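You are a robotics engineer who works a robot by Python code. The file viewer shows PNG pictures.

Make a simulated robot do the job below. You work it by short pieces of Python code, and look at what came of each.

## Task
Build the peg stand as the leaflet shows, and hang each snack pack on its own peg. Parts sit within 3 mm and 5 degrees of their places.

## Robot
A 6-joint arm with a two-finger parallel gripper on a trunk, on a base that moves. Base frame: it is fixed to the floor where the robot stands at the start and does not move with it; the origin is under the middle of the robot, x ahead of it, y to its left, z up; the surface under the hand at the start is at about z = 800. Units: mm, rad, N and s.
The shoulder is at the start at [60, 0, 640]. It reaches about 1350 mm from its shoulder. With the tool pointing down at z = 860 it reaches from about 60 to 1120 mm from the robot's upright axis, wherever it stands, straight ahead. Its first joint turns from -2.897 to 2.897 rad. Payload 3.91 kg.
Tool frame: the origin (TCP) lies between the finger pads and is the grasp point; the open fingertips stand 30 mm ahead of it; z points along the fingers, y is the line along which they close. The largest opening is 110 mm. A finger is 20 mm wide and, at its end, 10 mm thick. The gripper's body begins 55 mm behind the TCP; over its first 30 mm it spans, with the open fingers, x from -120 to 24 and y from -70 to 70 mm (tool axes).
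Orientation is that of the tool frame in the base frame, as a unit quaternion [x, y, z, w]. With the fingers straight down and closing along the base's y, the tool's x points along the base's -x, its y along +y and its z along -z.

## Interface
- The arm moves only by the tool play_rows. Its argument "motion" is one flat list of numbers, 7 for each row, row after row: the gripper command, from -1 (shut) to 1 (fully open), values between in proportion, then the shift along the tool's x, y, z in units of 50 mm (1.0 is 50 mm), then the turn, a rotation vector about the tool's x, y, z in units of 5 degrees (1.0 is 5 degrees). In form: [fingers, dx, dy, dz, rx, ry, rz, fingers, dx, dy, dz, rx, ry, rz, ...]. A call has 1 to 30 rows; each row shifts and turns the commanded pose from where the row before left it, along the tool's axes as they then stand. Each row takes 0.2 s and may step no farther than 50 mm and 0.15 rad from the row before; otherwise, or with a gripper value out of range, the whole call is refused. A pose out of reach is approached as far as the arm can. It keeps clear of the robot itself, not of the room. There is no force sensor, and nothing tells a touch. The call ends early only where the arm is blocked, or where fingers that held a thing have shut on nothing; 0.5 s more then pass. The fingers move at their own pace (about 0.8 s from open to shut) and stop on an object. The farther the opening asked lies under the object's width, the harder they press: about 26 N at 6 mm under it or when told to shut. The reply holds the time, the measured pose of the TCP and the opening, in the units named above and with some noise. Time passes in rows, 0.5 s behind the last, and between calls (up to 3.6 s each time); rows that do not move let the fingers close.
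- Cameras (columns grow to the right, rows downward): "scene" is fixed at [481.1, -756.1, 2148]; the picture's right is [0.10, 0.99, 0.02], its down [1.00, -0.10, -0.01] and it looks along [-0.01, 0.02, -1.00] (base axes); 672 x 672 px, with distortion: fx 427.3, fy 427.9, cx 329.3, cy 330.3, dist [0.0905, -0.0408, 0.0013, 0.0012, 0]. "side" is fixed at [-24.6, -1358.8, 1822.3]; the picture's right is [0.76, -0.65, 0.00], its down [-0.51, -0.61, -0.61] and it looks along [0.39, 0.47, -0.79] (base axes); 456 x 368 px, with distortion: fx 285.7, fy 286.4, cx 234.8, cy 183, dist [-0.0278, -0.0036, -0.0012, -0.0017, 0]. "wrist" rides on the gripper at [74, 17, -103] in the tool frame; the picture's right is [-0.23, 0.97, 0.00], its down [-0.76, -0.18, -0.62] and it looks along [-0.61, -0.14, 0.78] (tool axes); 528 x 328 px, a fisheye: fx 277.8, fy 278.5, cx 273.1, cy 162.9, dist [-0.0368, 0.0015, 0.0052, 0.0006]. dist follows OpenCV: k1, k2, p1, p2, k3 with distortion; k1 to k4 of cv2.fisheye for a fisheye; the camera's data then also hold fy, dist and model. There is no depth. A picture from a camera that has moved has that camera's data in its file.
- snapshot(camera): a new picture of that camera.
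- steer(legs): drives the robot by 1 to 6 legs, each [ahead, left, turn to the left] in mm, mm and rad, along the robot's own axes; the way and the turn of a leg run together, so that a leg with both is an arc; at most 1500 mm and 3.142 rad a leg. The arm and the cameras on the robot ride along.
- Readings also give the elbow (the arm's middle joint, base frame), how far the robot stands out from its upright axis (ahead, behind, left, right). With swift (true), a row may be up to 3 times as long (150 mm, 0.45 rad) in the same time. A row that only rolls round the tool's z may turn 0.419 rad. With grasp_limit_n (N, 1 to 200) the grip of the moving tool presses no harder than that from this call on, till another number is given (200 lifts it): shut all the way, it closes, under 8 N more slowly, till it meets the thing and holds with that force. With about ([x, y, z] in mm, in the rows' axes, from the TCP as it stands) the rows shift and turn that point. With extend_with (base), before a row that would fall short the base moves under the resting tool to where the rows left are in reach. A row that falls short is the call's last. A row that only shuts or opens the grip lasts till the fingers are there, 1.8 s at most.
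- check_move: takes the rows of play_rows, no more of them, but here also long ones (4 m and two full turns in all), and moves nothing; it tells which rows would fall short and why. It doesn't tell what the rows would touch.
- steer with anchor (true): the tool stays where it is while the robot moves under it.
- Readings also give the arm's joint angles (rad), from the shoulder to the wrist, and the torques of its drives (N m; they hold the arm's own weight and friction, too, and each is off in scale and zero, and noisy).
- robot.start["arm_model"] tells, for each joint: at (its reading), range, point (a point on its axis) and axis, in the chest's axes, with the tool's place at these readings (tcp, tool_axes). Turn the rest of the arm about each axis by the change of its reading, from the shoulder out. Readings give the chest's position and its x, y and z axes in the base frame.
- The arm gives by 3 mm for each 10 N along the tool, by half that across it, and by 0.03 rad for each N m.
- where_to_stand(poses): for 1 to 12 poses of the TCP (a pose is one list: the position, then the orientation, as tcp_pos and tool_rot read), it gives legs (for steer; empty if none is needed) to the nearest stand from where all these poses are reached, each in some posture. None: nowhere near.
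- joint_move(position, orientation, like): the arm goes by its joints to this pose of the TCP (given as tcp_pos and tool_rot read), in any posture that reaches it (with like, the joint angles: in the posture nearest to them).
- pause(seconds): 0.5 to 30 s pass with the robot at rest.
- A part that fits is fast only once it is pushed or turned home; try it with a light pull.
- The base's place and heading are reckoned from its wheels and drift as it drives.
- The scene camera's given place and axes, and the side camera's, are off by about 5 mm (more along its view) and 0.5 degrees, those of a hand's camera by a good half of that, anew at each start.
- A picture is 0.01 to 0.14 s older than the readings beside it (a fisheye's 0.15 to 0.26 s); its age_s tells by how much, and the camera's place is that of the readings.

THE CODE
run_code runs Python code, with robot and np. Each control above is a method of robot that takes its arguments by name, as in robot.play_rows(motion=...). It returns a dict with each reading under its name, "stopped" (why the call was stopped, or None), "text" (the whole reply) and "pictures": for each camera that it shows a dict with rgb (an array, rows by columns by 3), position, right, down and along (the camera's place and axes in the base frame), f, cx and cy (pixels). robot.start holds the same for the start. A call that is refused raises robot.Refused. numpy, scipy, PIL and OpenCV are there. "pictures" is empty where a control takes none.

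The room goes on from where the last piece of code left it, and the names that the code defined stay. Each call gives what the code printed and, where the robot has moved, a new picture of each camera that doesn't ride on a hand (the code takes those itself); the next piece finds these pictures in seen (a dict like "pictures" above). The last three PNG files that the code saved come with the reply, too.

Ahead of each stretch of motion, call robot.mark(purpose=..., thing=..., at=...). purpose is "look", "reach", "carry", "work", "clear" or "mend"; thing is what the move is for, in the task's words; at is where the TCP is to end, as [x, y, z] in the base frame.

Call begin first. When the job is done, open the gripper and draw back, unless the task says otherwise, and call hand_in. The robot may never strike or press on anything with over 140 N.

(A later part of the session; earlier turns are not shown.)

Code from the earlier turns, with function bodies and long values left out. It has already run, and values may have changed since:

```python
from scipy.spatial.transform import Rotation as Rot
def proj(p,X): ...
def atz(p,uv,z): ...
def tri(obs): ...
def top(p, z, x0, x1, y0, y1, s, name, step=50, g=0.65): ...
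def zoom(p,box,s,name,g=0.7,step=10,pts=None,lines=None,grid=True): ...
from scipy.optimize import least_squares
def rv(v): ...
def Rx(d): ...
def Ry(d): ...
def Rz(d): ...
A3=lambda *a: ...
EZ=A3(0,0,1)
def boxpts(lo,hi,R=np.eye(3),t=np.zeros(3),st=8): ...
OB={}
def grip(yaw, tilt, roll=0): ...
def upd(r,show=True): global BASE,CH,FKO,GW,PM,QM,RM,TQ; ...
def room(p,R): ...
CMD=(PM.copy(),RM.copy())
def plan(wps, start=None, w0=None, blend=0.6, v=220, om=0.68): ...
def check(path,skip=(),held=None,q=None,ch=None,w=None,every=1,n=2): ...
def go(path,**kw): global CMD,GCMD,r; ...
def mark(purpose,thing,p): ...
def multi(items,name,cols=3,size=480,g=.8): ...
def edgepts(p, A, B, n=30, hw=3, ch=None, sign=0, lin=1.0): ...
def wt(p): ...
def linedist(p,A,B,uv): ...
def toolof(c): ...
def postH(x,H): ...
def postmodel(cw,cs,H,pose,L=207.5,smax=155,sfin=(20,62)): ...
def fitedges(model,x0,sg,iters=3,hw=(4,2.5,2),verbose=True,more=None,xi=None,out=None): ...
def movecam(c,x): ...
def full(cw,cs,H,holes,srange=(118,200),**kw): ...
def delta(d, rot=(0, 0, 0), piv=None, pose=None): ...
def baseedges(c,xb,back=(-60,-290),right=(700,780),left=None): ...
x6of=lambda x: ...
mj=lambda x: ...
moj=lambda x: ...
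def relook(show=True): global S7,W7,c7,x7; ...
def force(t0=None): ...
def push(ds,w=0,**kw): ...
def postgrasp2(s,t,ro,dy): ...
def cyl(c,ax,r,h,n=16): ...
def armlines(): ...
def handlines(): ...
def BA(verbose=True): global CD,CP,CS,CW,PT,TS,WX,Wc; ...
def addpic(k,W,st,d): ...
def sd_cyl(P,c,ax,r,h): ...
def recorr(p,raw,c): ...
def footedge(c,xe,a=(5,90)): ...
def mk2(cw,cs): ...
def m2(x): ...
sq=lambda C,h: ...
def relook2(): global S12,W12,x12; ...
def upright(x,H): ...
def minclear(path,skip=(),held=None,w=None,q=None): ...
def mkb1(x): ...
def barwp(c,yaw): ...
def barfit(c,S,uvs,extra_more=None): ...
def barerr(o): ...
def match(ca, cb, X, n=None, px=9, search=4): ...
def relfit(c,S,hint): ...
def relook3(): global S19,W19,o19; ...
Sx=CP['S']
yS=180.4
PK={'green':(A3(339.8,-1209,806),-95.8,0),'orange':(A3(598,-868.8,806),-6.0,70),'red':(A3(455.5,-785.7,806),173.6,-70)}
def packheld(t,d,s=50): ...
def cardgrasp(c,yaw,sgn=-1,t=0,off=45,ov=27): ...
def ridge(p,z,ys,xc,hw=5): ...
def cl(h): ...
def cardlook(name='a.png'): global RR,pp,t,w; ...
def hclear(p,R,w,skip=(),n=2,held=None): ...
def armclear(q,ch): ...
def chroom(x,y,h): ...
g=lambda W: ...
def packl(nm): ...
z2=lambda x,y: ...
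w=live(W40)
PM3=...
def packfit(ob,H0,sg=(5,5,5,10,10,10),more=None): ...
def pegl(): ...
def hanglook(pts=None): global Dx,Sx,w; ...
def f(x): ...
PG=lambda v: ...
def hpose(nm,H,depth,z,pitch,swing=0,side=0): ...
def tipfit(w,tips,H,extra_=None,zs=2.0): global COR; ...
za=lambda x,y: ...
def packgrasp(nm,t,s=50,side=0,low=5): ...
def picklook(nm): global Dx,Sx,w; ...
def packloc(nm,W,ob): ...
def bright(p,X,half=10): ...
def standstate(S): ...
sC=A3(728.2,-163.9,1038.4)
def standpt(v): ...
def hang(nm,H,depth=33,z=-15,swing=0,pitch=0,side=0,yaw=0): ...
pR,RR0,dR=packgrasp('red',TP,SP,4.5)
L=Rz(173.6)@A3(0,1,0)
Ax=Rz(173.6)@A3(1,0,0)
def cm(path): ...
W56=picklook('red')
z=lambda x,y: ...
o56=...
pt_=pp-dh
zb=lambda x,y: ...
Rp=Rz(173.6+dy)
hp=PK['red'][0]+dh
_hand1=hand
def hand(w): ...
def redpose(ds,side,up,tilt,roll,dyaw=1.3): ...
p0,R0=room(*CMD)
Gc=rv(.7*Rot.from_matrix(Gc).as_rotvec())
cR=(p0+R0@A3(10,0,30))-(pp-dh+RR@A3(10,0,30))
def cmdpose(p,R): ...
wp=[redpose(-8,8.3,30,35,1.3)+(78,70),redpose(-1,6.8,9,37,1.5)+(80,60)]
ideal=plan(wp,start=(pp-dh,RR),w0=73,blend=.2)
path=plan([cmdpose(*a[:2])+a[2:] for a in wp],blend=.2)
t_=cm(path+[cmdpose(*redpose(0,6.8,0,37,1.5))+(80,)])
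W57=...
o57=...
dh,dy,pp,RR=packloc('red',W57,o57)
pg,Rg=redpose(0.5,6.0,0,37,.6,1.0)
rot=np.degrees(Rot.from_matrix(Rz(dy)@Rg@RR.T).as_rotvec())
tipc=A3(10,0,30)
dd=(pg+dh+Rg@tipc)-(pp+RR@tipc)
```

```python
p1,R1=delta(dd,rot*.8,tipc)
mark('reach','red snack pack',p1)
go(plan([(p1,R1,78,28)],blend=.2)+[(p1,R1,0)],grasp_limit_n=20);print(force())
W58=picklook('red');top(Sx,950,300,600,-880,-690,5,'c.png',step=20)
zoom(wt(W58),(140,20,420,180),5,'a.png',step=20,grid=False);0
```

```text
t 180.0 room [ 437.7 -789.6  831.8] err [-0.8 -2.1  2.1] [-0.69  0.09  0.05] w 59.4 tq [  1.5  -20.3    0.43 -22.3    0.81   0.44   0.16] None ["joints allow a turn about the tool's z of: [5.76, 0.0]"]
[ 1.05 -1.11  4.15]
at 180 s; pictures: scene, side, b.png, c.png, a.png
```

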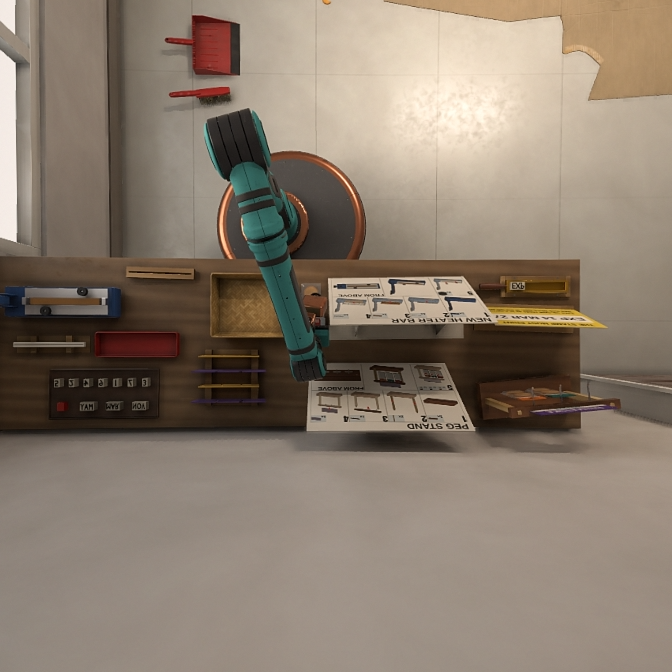

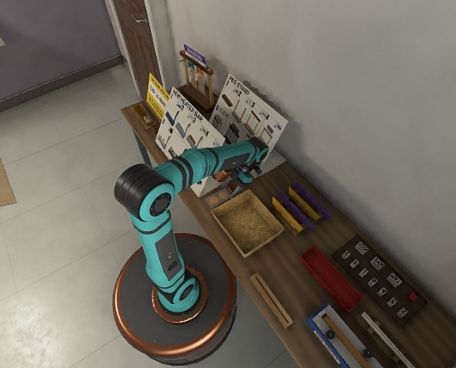

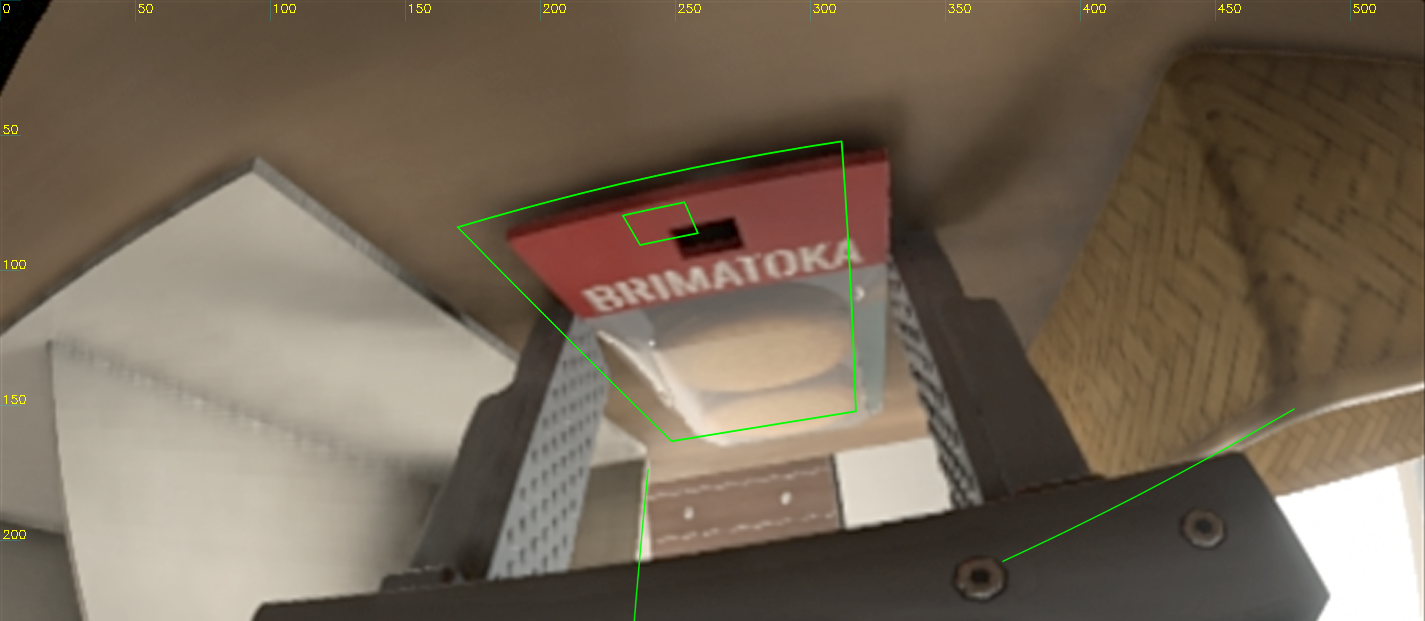

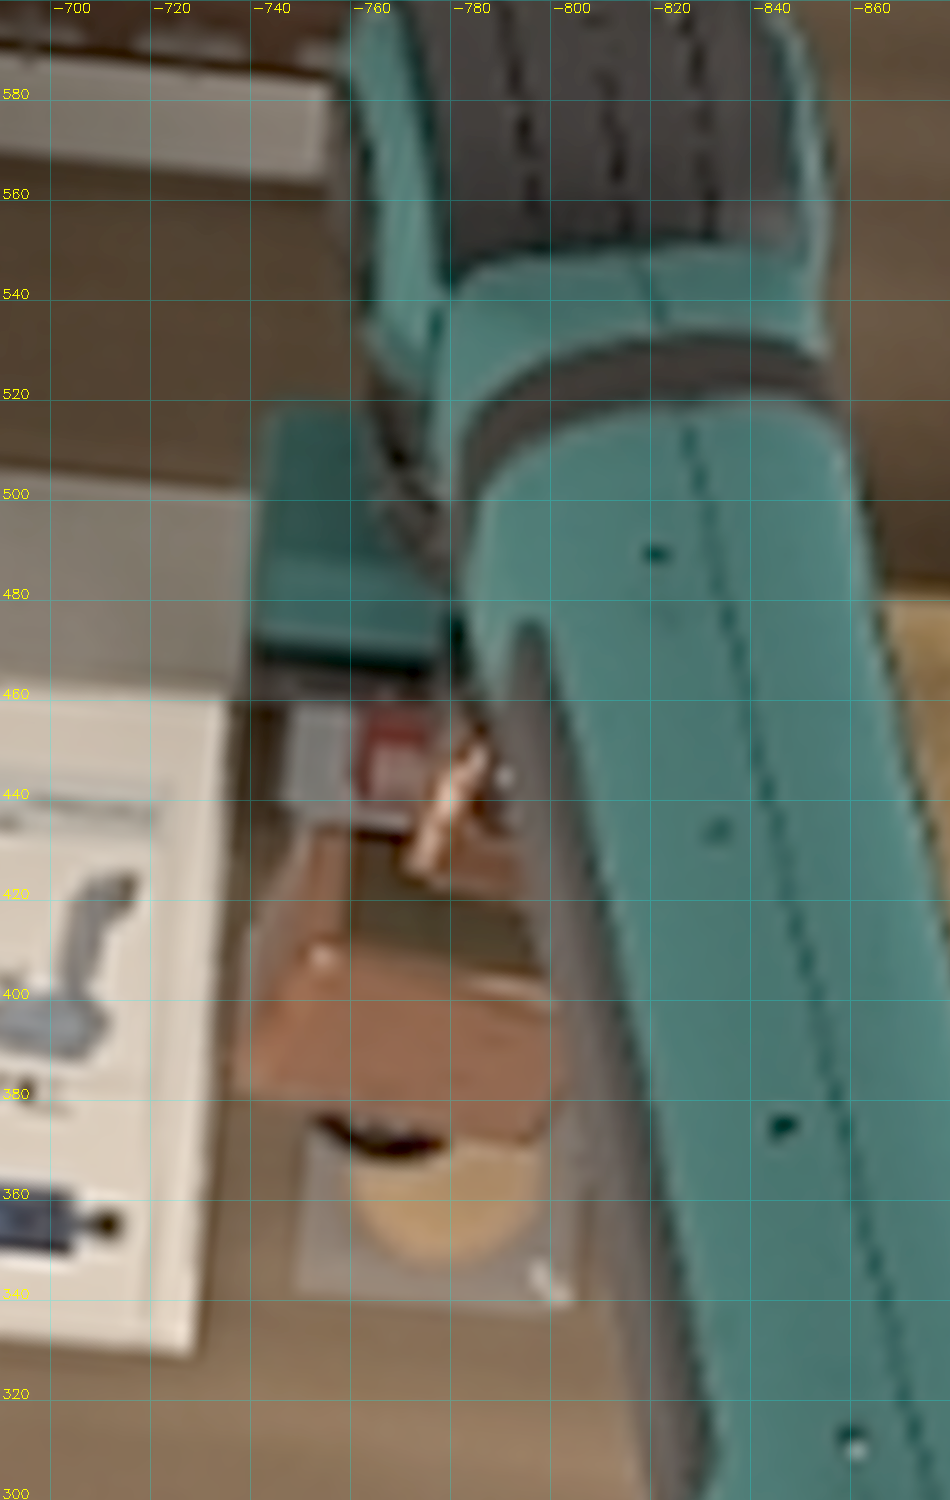

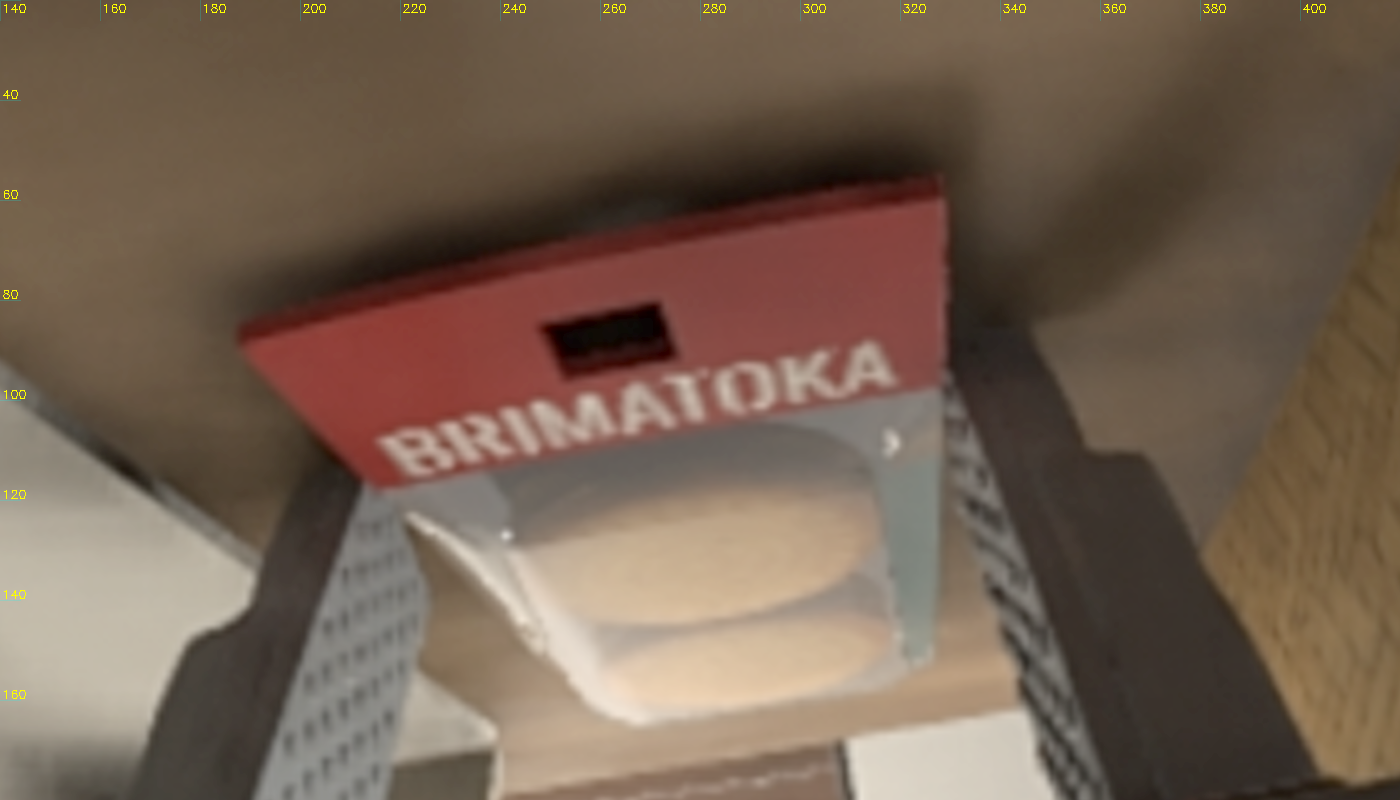

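```python
z=lambda x,y:(140+x/5,20+y/5)
o58={k:z(*v) for k,v in {'TL':(237,346),'TR':(945,195),'hTL':(538,326),'hTR':(662,301),'hBR':(680,360),'hBL':(566,382),'ML':(376,491),'MR':(942,388),'FR':(933,662)}.items()}
HR=packfit(o58,packheld(37,dR,35),(5,5,5,.7,.7,3));HR=((-14,-30,-5),(131,30,5))+HR[2:]
COR=A3(-1.8,3.3,-.3);SW=-4
for a in [(75,1,21),(65,-5.5,20),(57.5,-9,19),(50,-13,18),(41,-14,14),(32,-15.5,10),(32,-15.5,8)]:
    print(a,hclear(*hang('red',HR,a[0],a[1],SW,a[2]),60,skip=('bar',),n=2))
pH,RH=hpose('red',HR,75,1,21,SW)
p0,R0=room(*CMD)
path=plan([(p0+12*EZ+1.5*L-2*Ax,R0,0,50),(p0+40*EZ+8*L-12*Ax,grip(174.8,33,-.7),0,120),(p0+130*EZ+28*L-50*Ax,grip(175,21),0),(A3(545,-812,1070),grip(176,4),0),(A3(590,-690,1140),grip(178,-14),0),(A3(622,-190,1140),grip(180,-30),0),(pH+A3(-3,-12,50),Rx(2)@grip(180,-32),0),(pH,RH,0,140)],blend=.4,om=.7,v=238)
print(len(path),pH);q=check(path,held=HR,w=60,every=2);cm(path);0
```

```text
d [ 3.89 -0.04  0.15  0.52  0.45 -0.56] sd [0.32 0.08 0.2  0.21 0.16 0.14] res [-0.1  0.3  0.2  0.5  0.4  0.2 -0.7  0.3 -0.4 -0.7  0.3 -0.8  0.1  0.3  0.3 -0.5 -0.1  0.4] 
hole in tool [24.75 -0.04 12.43] tip corner in pack [22.39  0.21 -4.98]
(75, 1, 21) [(36.0, 'lens', 'yellow'), (40.8, 'f1', 'greenS')]
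(65, -5.5, 20) [(24.7, 'lens', 'yellow'), (30.3, 'f1', 'greenS')]
(57.5, -9, 19) [(19.3, 'lens', 'yellow'), (22.2, 'f1', 'greenS')]
(50, -13, 18) [(14.2, 'f1', 'greenS'), (17.0, 'lens', 'yellow')]
(41, -14, 14) [(3.8, 'f1', 'greenS'), (13.2, 'copper', 'yellow')]
(32, -15.5, 10) [(1.0, 'f1', 'greenS'), (14.2, 'copper', 'yellow')]
(32, -15.5, 8) [(1.0, 'f1', 'greenS'), (11.7, 'copper', 'yellow')]
27 [ 623.33  -91.54 1034.1 ]
0 [ 439. -788.  832.] [-1.73 -0.02  0.    2.13  0.18  1.65 -2.91] dq0.01   [(2.0, 'cop2', 'heater'), (2.3, 'cop2', 'hedge')]
1 [ 441. -790.  841.] [-1.73 -0.03  0.    2.11  0.18  1.67 -2.91] dq0.01   [(3.5, 'cop2', 'heater'), (3.7, 'cop2', 'hedge')]
2 [ 447. -794.  860.] [-1.72 -0.05  0.    2.09  0.16  1.68 -2.91] dq0.03   [(7.9, 'cop2', 'hedge'), (8.1, 'cop2', 'heater')]
4 [ 475. -813.  933.] [-1.7  -0.1   0.    1.97  0.1   1.69 -2.92] dq0.07   [(24.6, 'held', 'rim'), (24.7, 'held', 'basket')]
6 [ 516. -816. 1017.] [-1.7  -0.12  0.    1.81  0.05  1.66 -2.91] dq0.08   [(31.3, 'copper', 'hedge'), (31.4, 'copper', 'heater')]
8 [ 555. -782. 1086.] [-1.77 -0.11  0.    1.67  0.    1.58 -2.86] dq0.06   [(45.4, 'held', 'heater'), (46.9, 'held', 'hedge')]
10 [ 583. -704. 1129.] [-1.92 -0.08  0.    1.57 -0.08  1.48 -2.73] dq0.08   [(64.0, 'held', 'heater'), (67.9, 'held', 'hedge')]
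12 [ 595. -614. 1140.] [-2.07 -0.03  0.    1.49 -0.15  1.43 -2.58] dq0.08   [(72.7, 'held', 'heater'), (86.5, 'held', 'gus1')]
14 [ 601. -520. 1140.] [-2.21  0.06  0.    1.41 -0.21  1.41 -2.45] dq0.06   [(68.2, 'lens', 'heater'), (89.8, 'upper', 'tedge')]
16 [ 607. -425. 1140.] [-2.32  0.16  0.    1.29 -0.28  1.41 -2.34] dq0.06   [(61.9, 'lens', 'heater'), (79.5, 'upper', 'tedge')]
18 [ 613. -331. 1140.] [-2.42  0.29  0.    1.13 -0.34  1.43 -2.27] dq0.08   [(55.7, 'lens', 'heater'), (68.7, 'upper', 'tedge')]
20 [ 619. -236. 1140.] [-2.5   0.44  0.    0.92 -0.4   1.48 -2.22] dq0.12   [(55.9, 'upper', 'tedge'), (63.1, 'held', 'bar')]
22 [ 621. -149. 1114.] [-2.56  0.58  0.    0.74 -0.44  1.5  -2.17] dq0.07   [(43.5, 'upper', 'tedge'), (47.6, 'held', 'bar')]
24 [ 622.  -98. 1061.] [-2.58  0.64  0.    0.74 -0.45  1.42 -2.11] dq0.05   [(27.1, 'held', 'bar'), (39.3, 'upper', 'tedge')]
26 [ 623.  -92. 1034.] [-2.58  0.63  0.    0.8  -0.44  1.36 -2.09] dq0.02   [(15.8, 'held', 'bar'), (33.8, 'held', 'greenS')]
every row is in reach
at 180 s; pictures: scene, side
```

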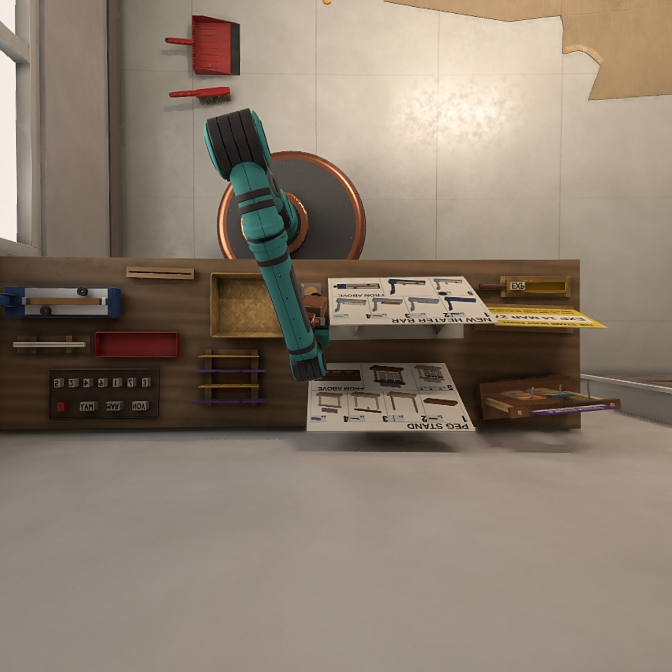

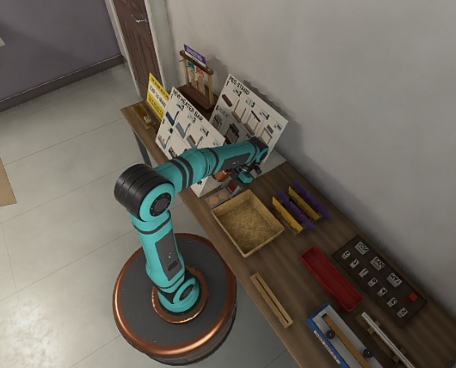

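```python
mark('carry','red snack pack',pH)
go(path+[path[-1]]);TQ0=TQ.copy()
W59=hanglook()
```

```text
t 186.8 room [ 624.   -91.8 1027.5] err [ 0.7 -0.3 -6.6] [-0.48  0.39 -0.04] w 59.4 tq [  1.87 -65.34   0.4  -26.93   0.06  -0.36   0.11] None ["joints allow a turn about the tool's z of: [5.061, -0.873]"]
at 187 s; pictures: scene, side, a.png, b.png, c.png
```

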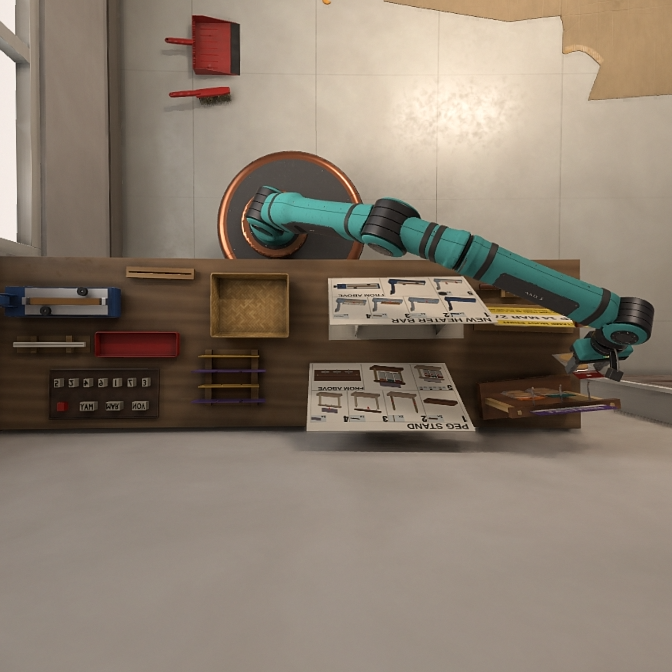

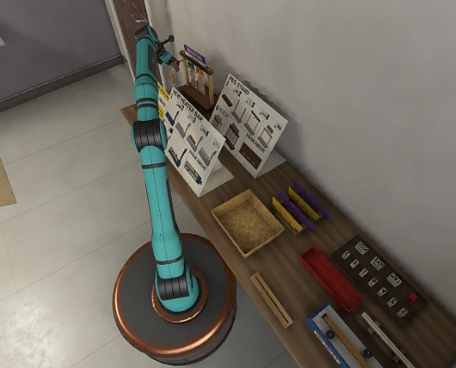

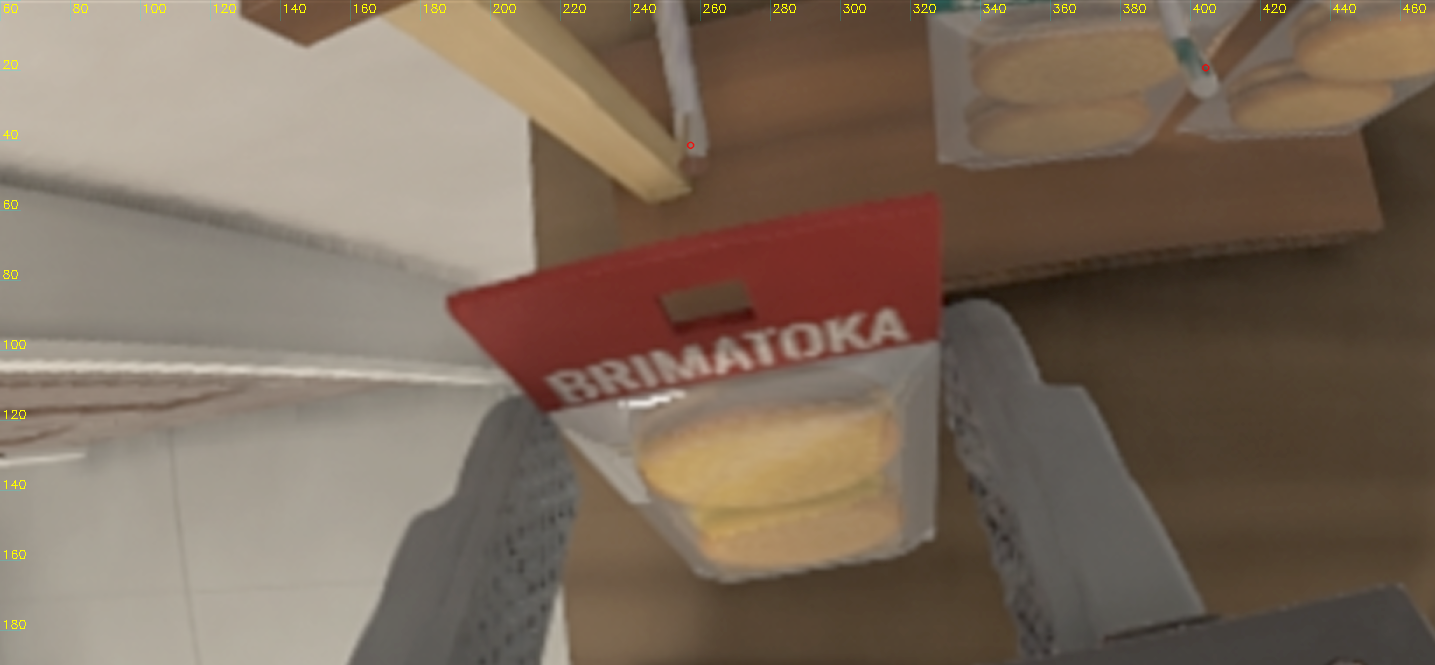

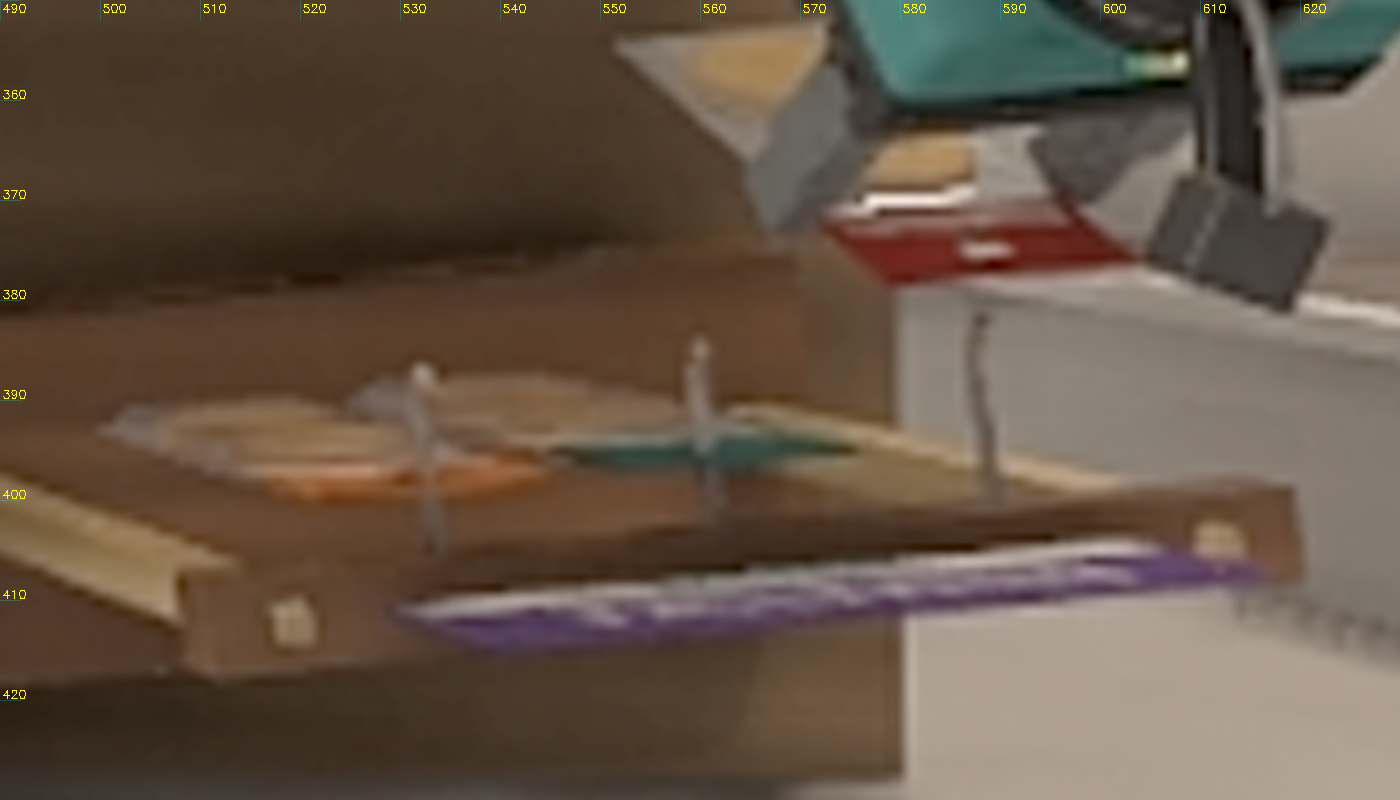

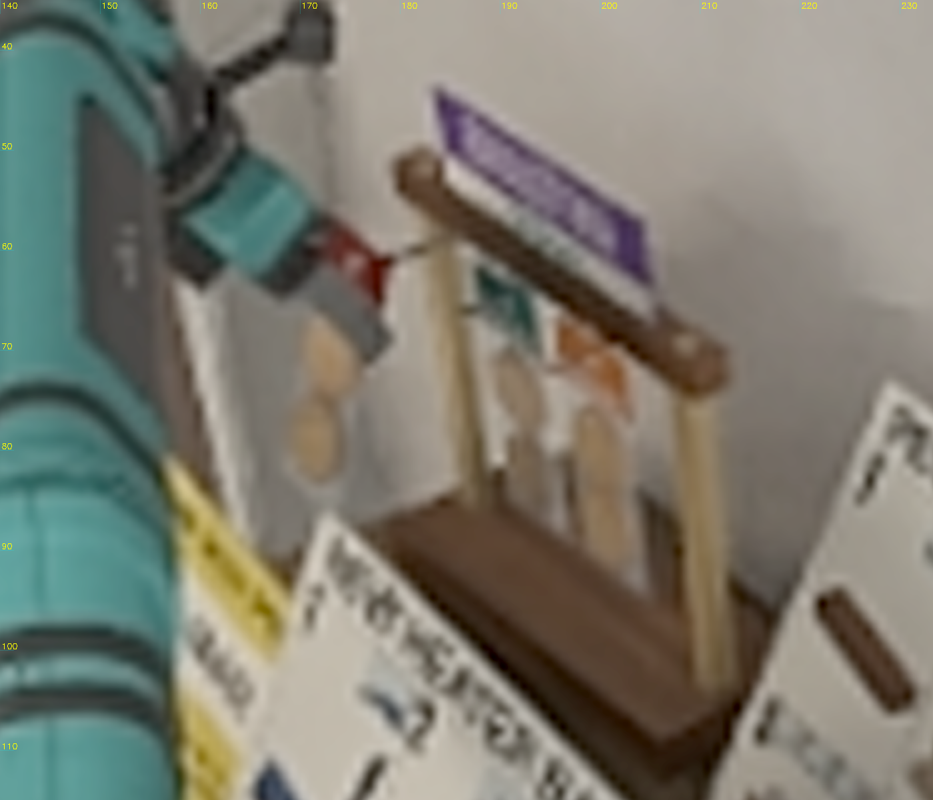

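```python
M=multi([(w,za(692,155),12),(w,za(1198,75),12),(w,za(706,305),20)],'a.png')
c2=tipfit(w,{-70:za(693,165),0:za(1203,85)},HR)
pp,RR=toolof(w);print(pp,room(PM,RM)[0])
print(tri([(Sx,(588.5,374.7)),(Dx,(175.6,61.5))]),pp+RR@HR[3],proj(Sx,standpt((57.6,-70,-8.9))),proj(Dx,standpt((57.6,-70,-8.9))))
```

```text
0 origin 246 32 scale 20.0
1 origin 390 9 scale 20.0
2 origin 242 67 scale 12.0
off [-2.09  0.43 -1.12] sd [0.2  0.14 0.49] res [-0.3 -0.9  0.2  0.9 -0.4  0.1 -0.6] 
hole in stand (depth,side,z) [ 77.29 -71.01  -5.72] COR [0.26 2.31 6.49] pack rot [ -3.43 -21.35   0.6 ]
[ 620.96  -93.42 1026.66] [ 624.02  -91.8  1027.54]
(array([ 651.9 ,  -91.37, 1026.11]), [array([-0.1,  0.1]), array([-0.1, -0. ])]) [ 648.57  -93.   1028.87] [588.38 382.28] [178.77  60.24]
at 187 s; pictures: a.png
```

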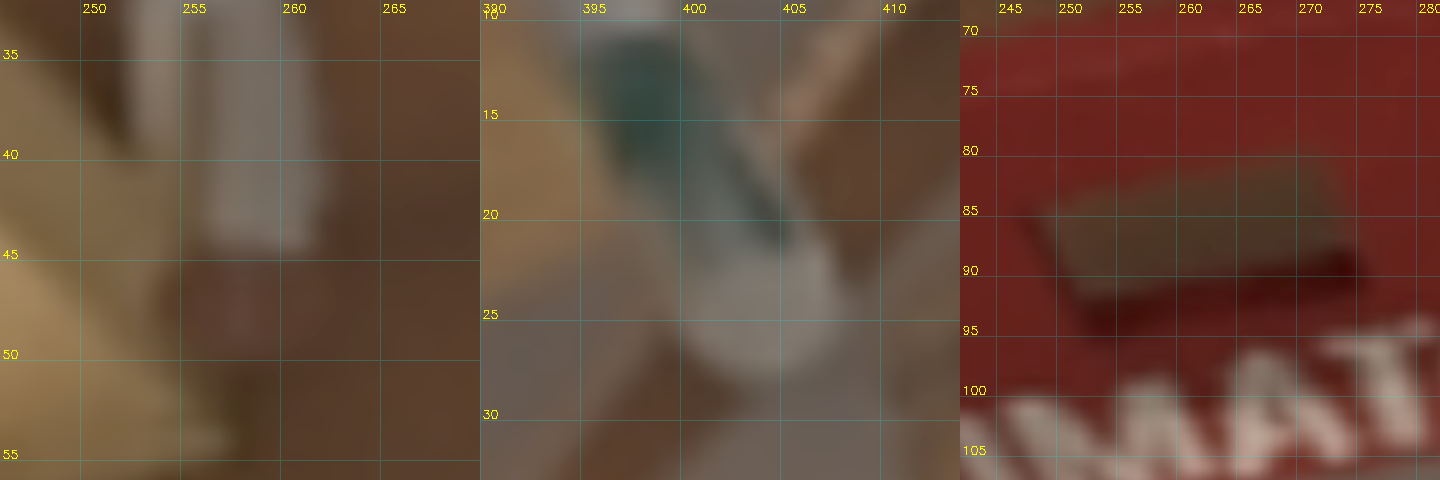

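```python
COR=A3(.2,2.5,6.7)
mark('carry','red snack pack',hpose('red',HR,32,-15,8,SW)[0]-6*EZ)
path=plan([hpose('red',HR,65,-5.5,20,SW)+(0,35),hpose('red',HR,59,-8.2,19,SW)+(0,25)],blend=.2)
go(path+[path[-1]]);print(force())
W60=hanglook();zoom(w,(200,20,320,110),10,'c.png',step=10,grid=False);0
```

```text
t 188.4 room [ 639.3  -91.4 1023.6] err [-2.4  0.7 -7.9] [-0.4  -0.01  0.05] w 59.4 tq [  2.5  -65.42   0.49 -27.13   0.08  -0.36   0.13] None ["joints allow a turn about the tool's z of: [5.061, -0.873]"]
[-0.49  0.22 -0.13]
at 188 s; pictures: scene, side, a.png, b.png, c.png
```

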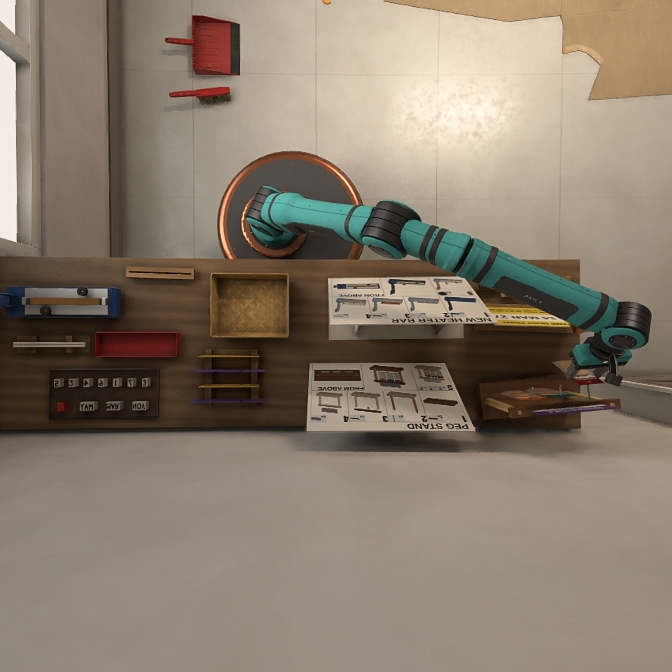

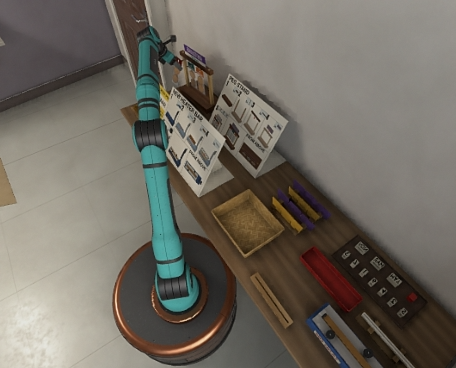

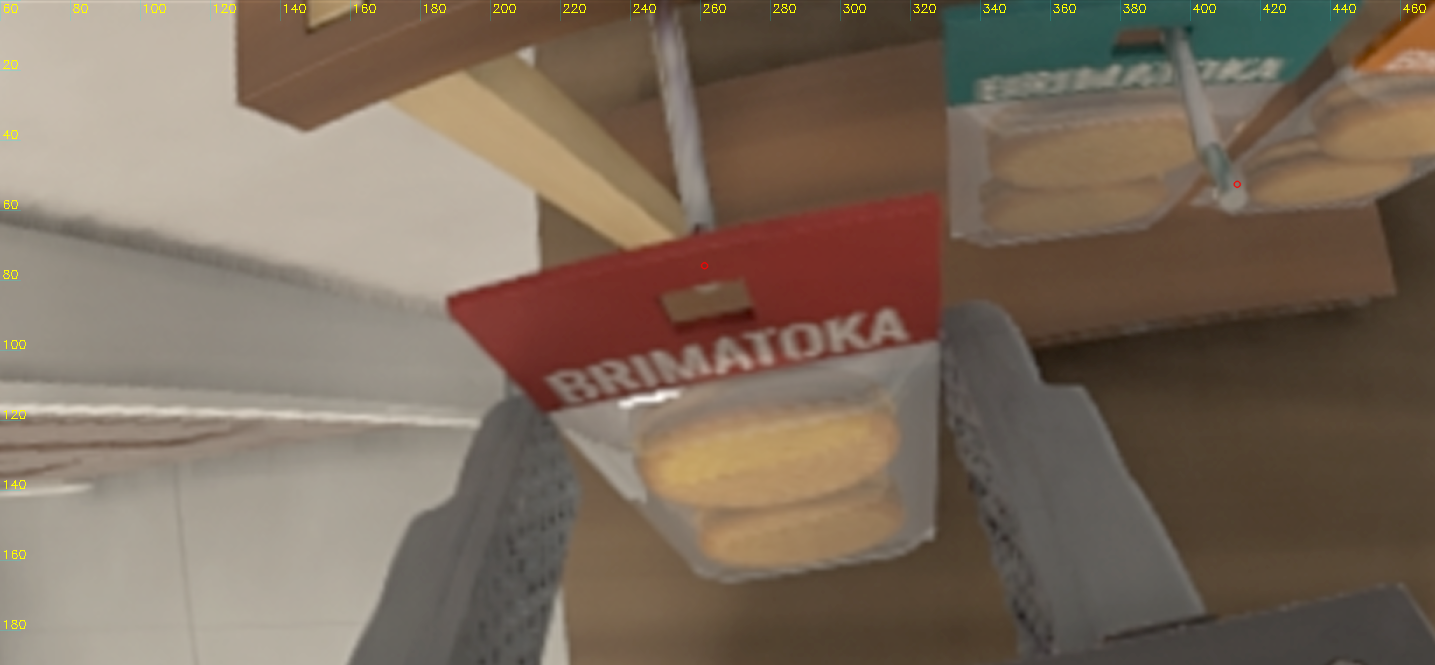

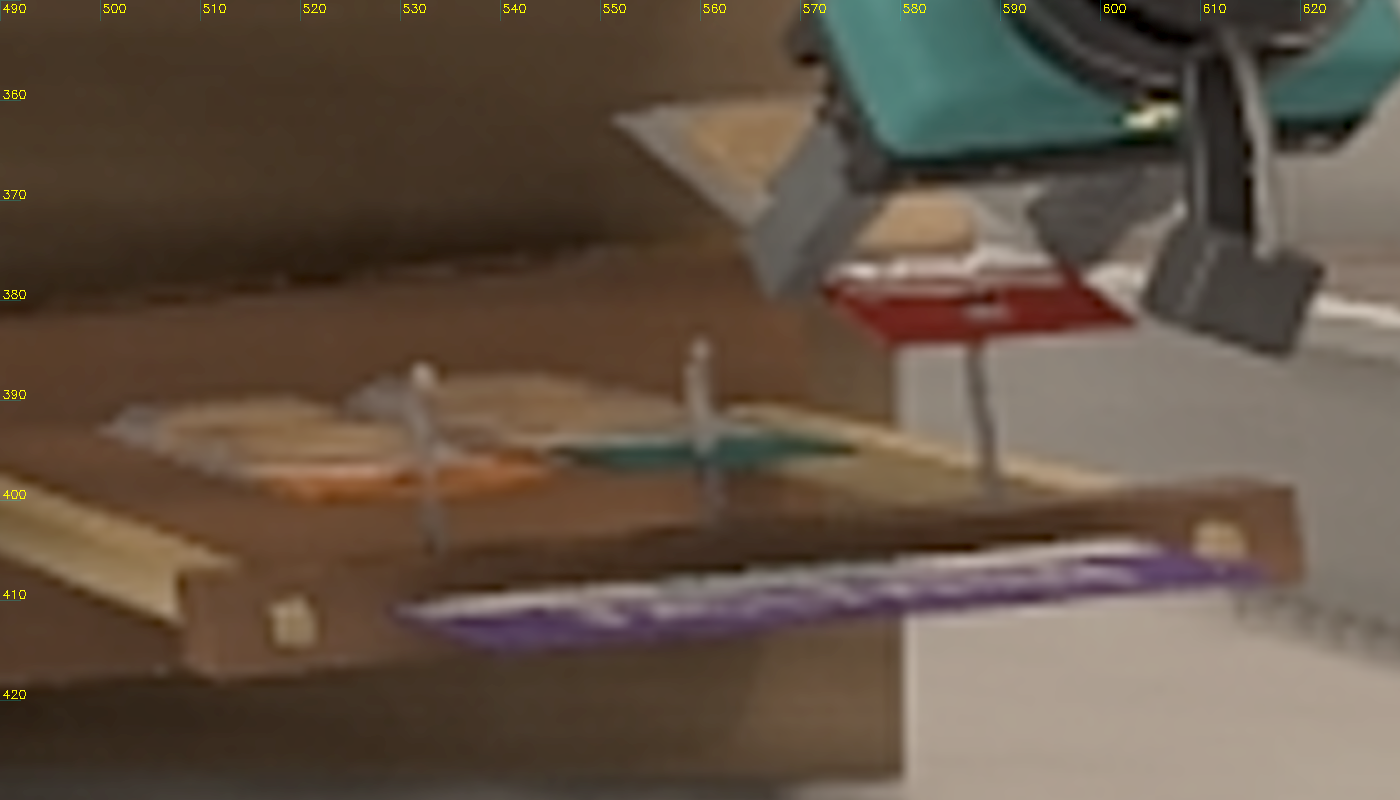

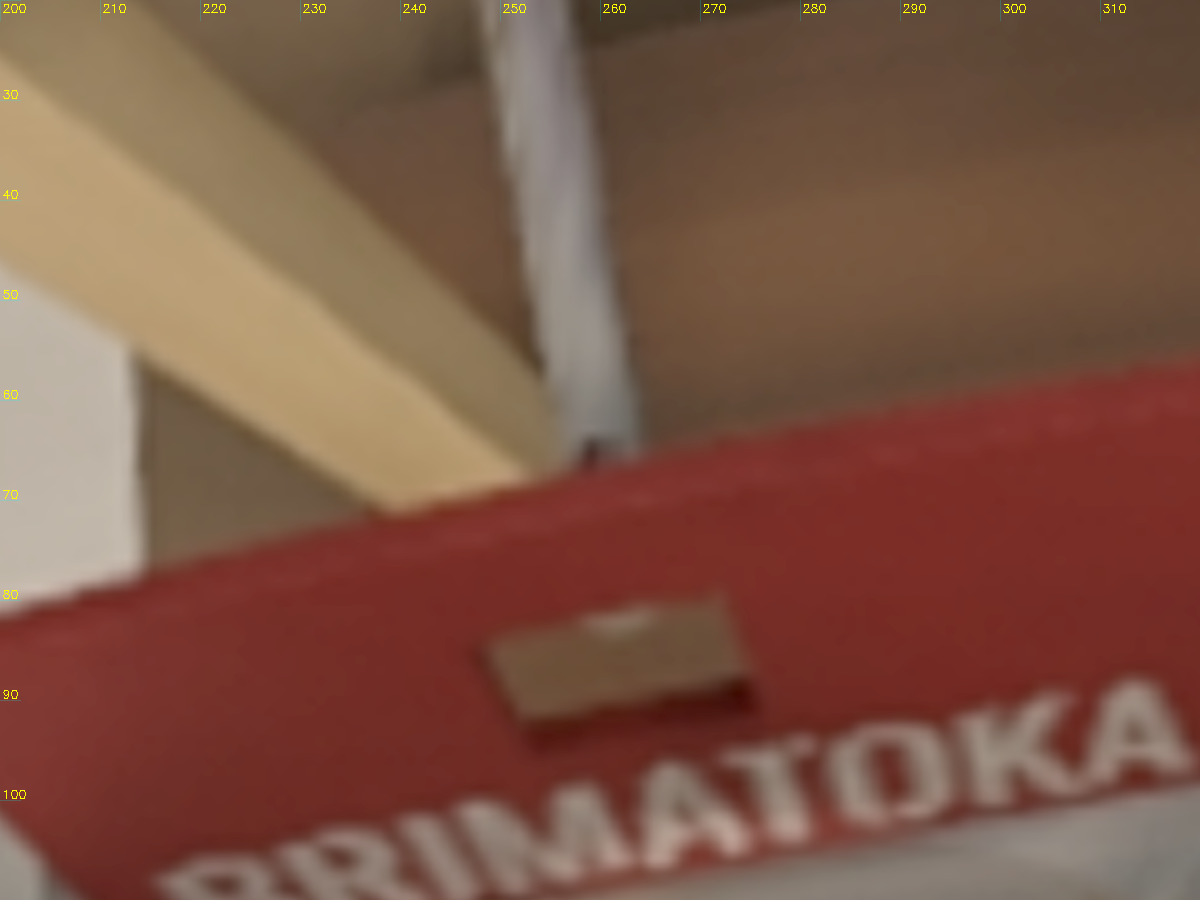

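```python
c2=tipfit(w,{-70:(261.3,80.5),0:za(1233,201)},HR)
def hungfit(nm,views,off):
    # pose of a hanging pack in the stand frame from picks in wrist pictures
    sg=np.array([5,5,.4,5,.7,8])
    def pose(x): x=x*sg;return standpt((32+x[0],PK[nm][2]+x[1],-16.4+x[2]))+off,Rz(yS+x[5])@Rx(x[3])@Ry(90+x[4])
    def f(x):
        p,R=pose(x);return np.r_[x,np.concatenate([(proj(c,p+R@(np.array(PM3[k])+.7*EZ))-uv)/.6 for c,ob in views for k,uv in ob.items()])]
    s=least_squares(f,np.zeros(6));print(nm,'depth,side,z / swing,pitch,yaw',(s.x*sg).round(1),'sd',(np.sqrt(np.diag(np.linalg.inv(s.jac.T@s.jac)))*sg).round(1),'res',(s.fun[6:]*.6).round(1))
zoom(w,(320,0,470,85),9,'a.png',step=10,grid=False);0
```

```text
off [-1.78  0.58 -0.84] sd [0.16 0.14 0.46] res [ 0.   0.3  0.  -0.3 -0.4  0.1 -0.4] 
hole in stand (depth,side,z) [ 60.62 -70.11  -8.52] COR [1.81 2.4  7.08] pack rot [ -3.5  -19.15   0.67]
at 188 s; pictures: a.png
```

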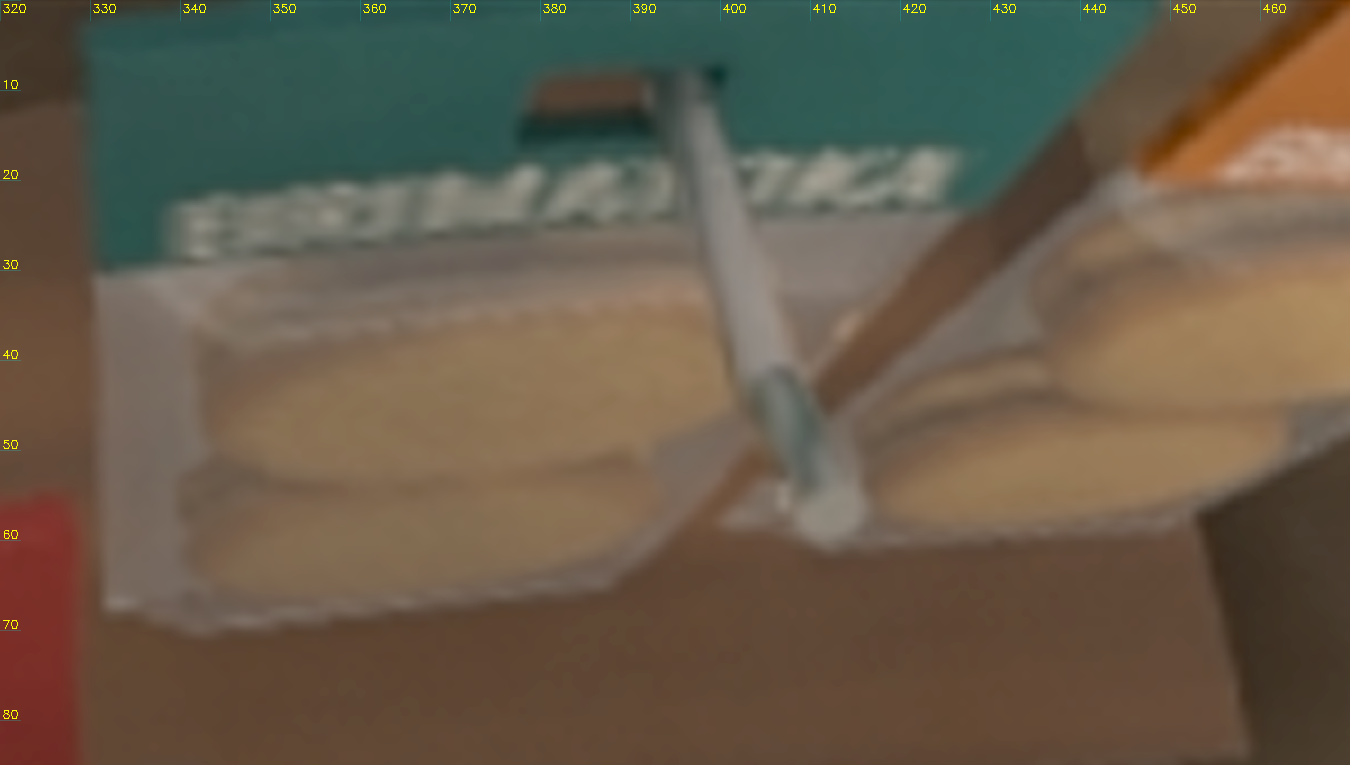

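```python
z=lambda x,y:(320+x/9,y/9)
hungfit('green',[(w,{'TL':z(80,26),'hTL':z(536,73),'hTR':z(730,64),'hBL':z(516,143),'ML':z(95,274),'MR':z(968,210),'FL':z(105,607)})],A3(-1.78,.58,-.84))
OB['greenS']=boxpts((31,-32,-147),(33,28,-2),Rz(yS),sC,2)
for sw in(-4,-6,-8,-10):
    print(sw,[hclear(*hang('red',HR,32,-15,sw,9,-.7),ww,skip=('bar',),n=2) for ww in(59.4,63.5)])
```

```text
green depth,side,z / swing,pitch,yaw [-1.6 -2.9 -0.3  1.6  0.8 -2.8] sd [0.2 0.2 0.4 0.2 0.2 0.4] res [ 0.   1.5  0.5 -0.6 -0.9 -0.2 -0.2 -0.7 -0.5 -1.1  1.8  0.4 -0.6  0.7]
-4 [[(0.2, 'f1', 'greenS'), (13.3, 'copper', 'yellow')], [(-1.6, 'f1', 'greenS'), (13.3, 'copper', 'yellow')]]
-6 [[(1.0, 'f1', 'greenS'), (14.3, 'copper', 'yellow')], [(-0.8, 'f1', 'greenS'), (14.3, 'copper', 'yellow')]]
-8 [[(1.8, 'f1', 'greenS'), (15.4, 'copper', 'yellow')], [(-0.1, 'f1', 'greenS'), (15.4, 'copper', 'yellow')]]
-10 [[(2.7, 'f1', 'greenS'), (15.0, 'copper', 'yellow')], [(0.7, 'f1', 'greenS'), (15.0, 'copper', 'yellow')]]
at 188 s; pictures: none, as the robot has not moved
```

```python
COR=A3(1.6,2.4,7.1)
path=plan([hpose('red',HR,50,-13,17.5,SW)+(0,25),hpose('red',HR,41,-13.8,13,-5,-.4)+(0,30),hpose('red',HR,32.3,-15.0,7.5,-5.5,-.6)+(0,25)],blend=.2)
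go(path+[path[-1]]);print(force())
W61=hanglook();zoom(w,(220,20,390,130),8,'c.png',step=10,grid=False);standstate(Sx)
```

```text
t 190.5 room [ 669.9  -89.5 1013.3] err [-1.3  1.3 -7.3] [-0.46  0.24  0.39] w 59.4 tq [  2.31 -65.1    0.6  -27.61  -0.07  -0.39   0.09] None ["joints allow a turn about the tool's z of: [4.887, -1.047]"]
[-0.85 -0.35 -0.39]
tenons [ 728.31 -278.82 1038.4 ] [ 727.9   -50.24 1038.4 ] vs holes [-2.79 -0.22] [-2.6  -1.14]
card top offset -2.052720643315496 lean deg -2.0277970582992615
at 191 s; pictures: scene, side, a.png, b.png, c.png
```

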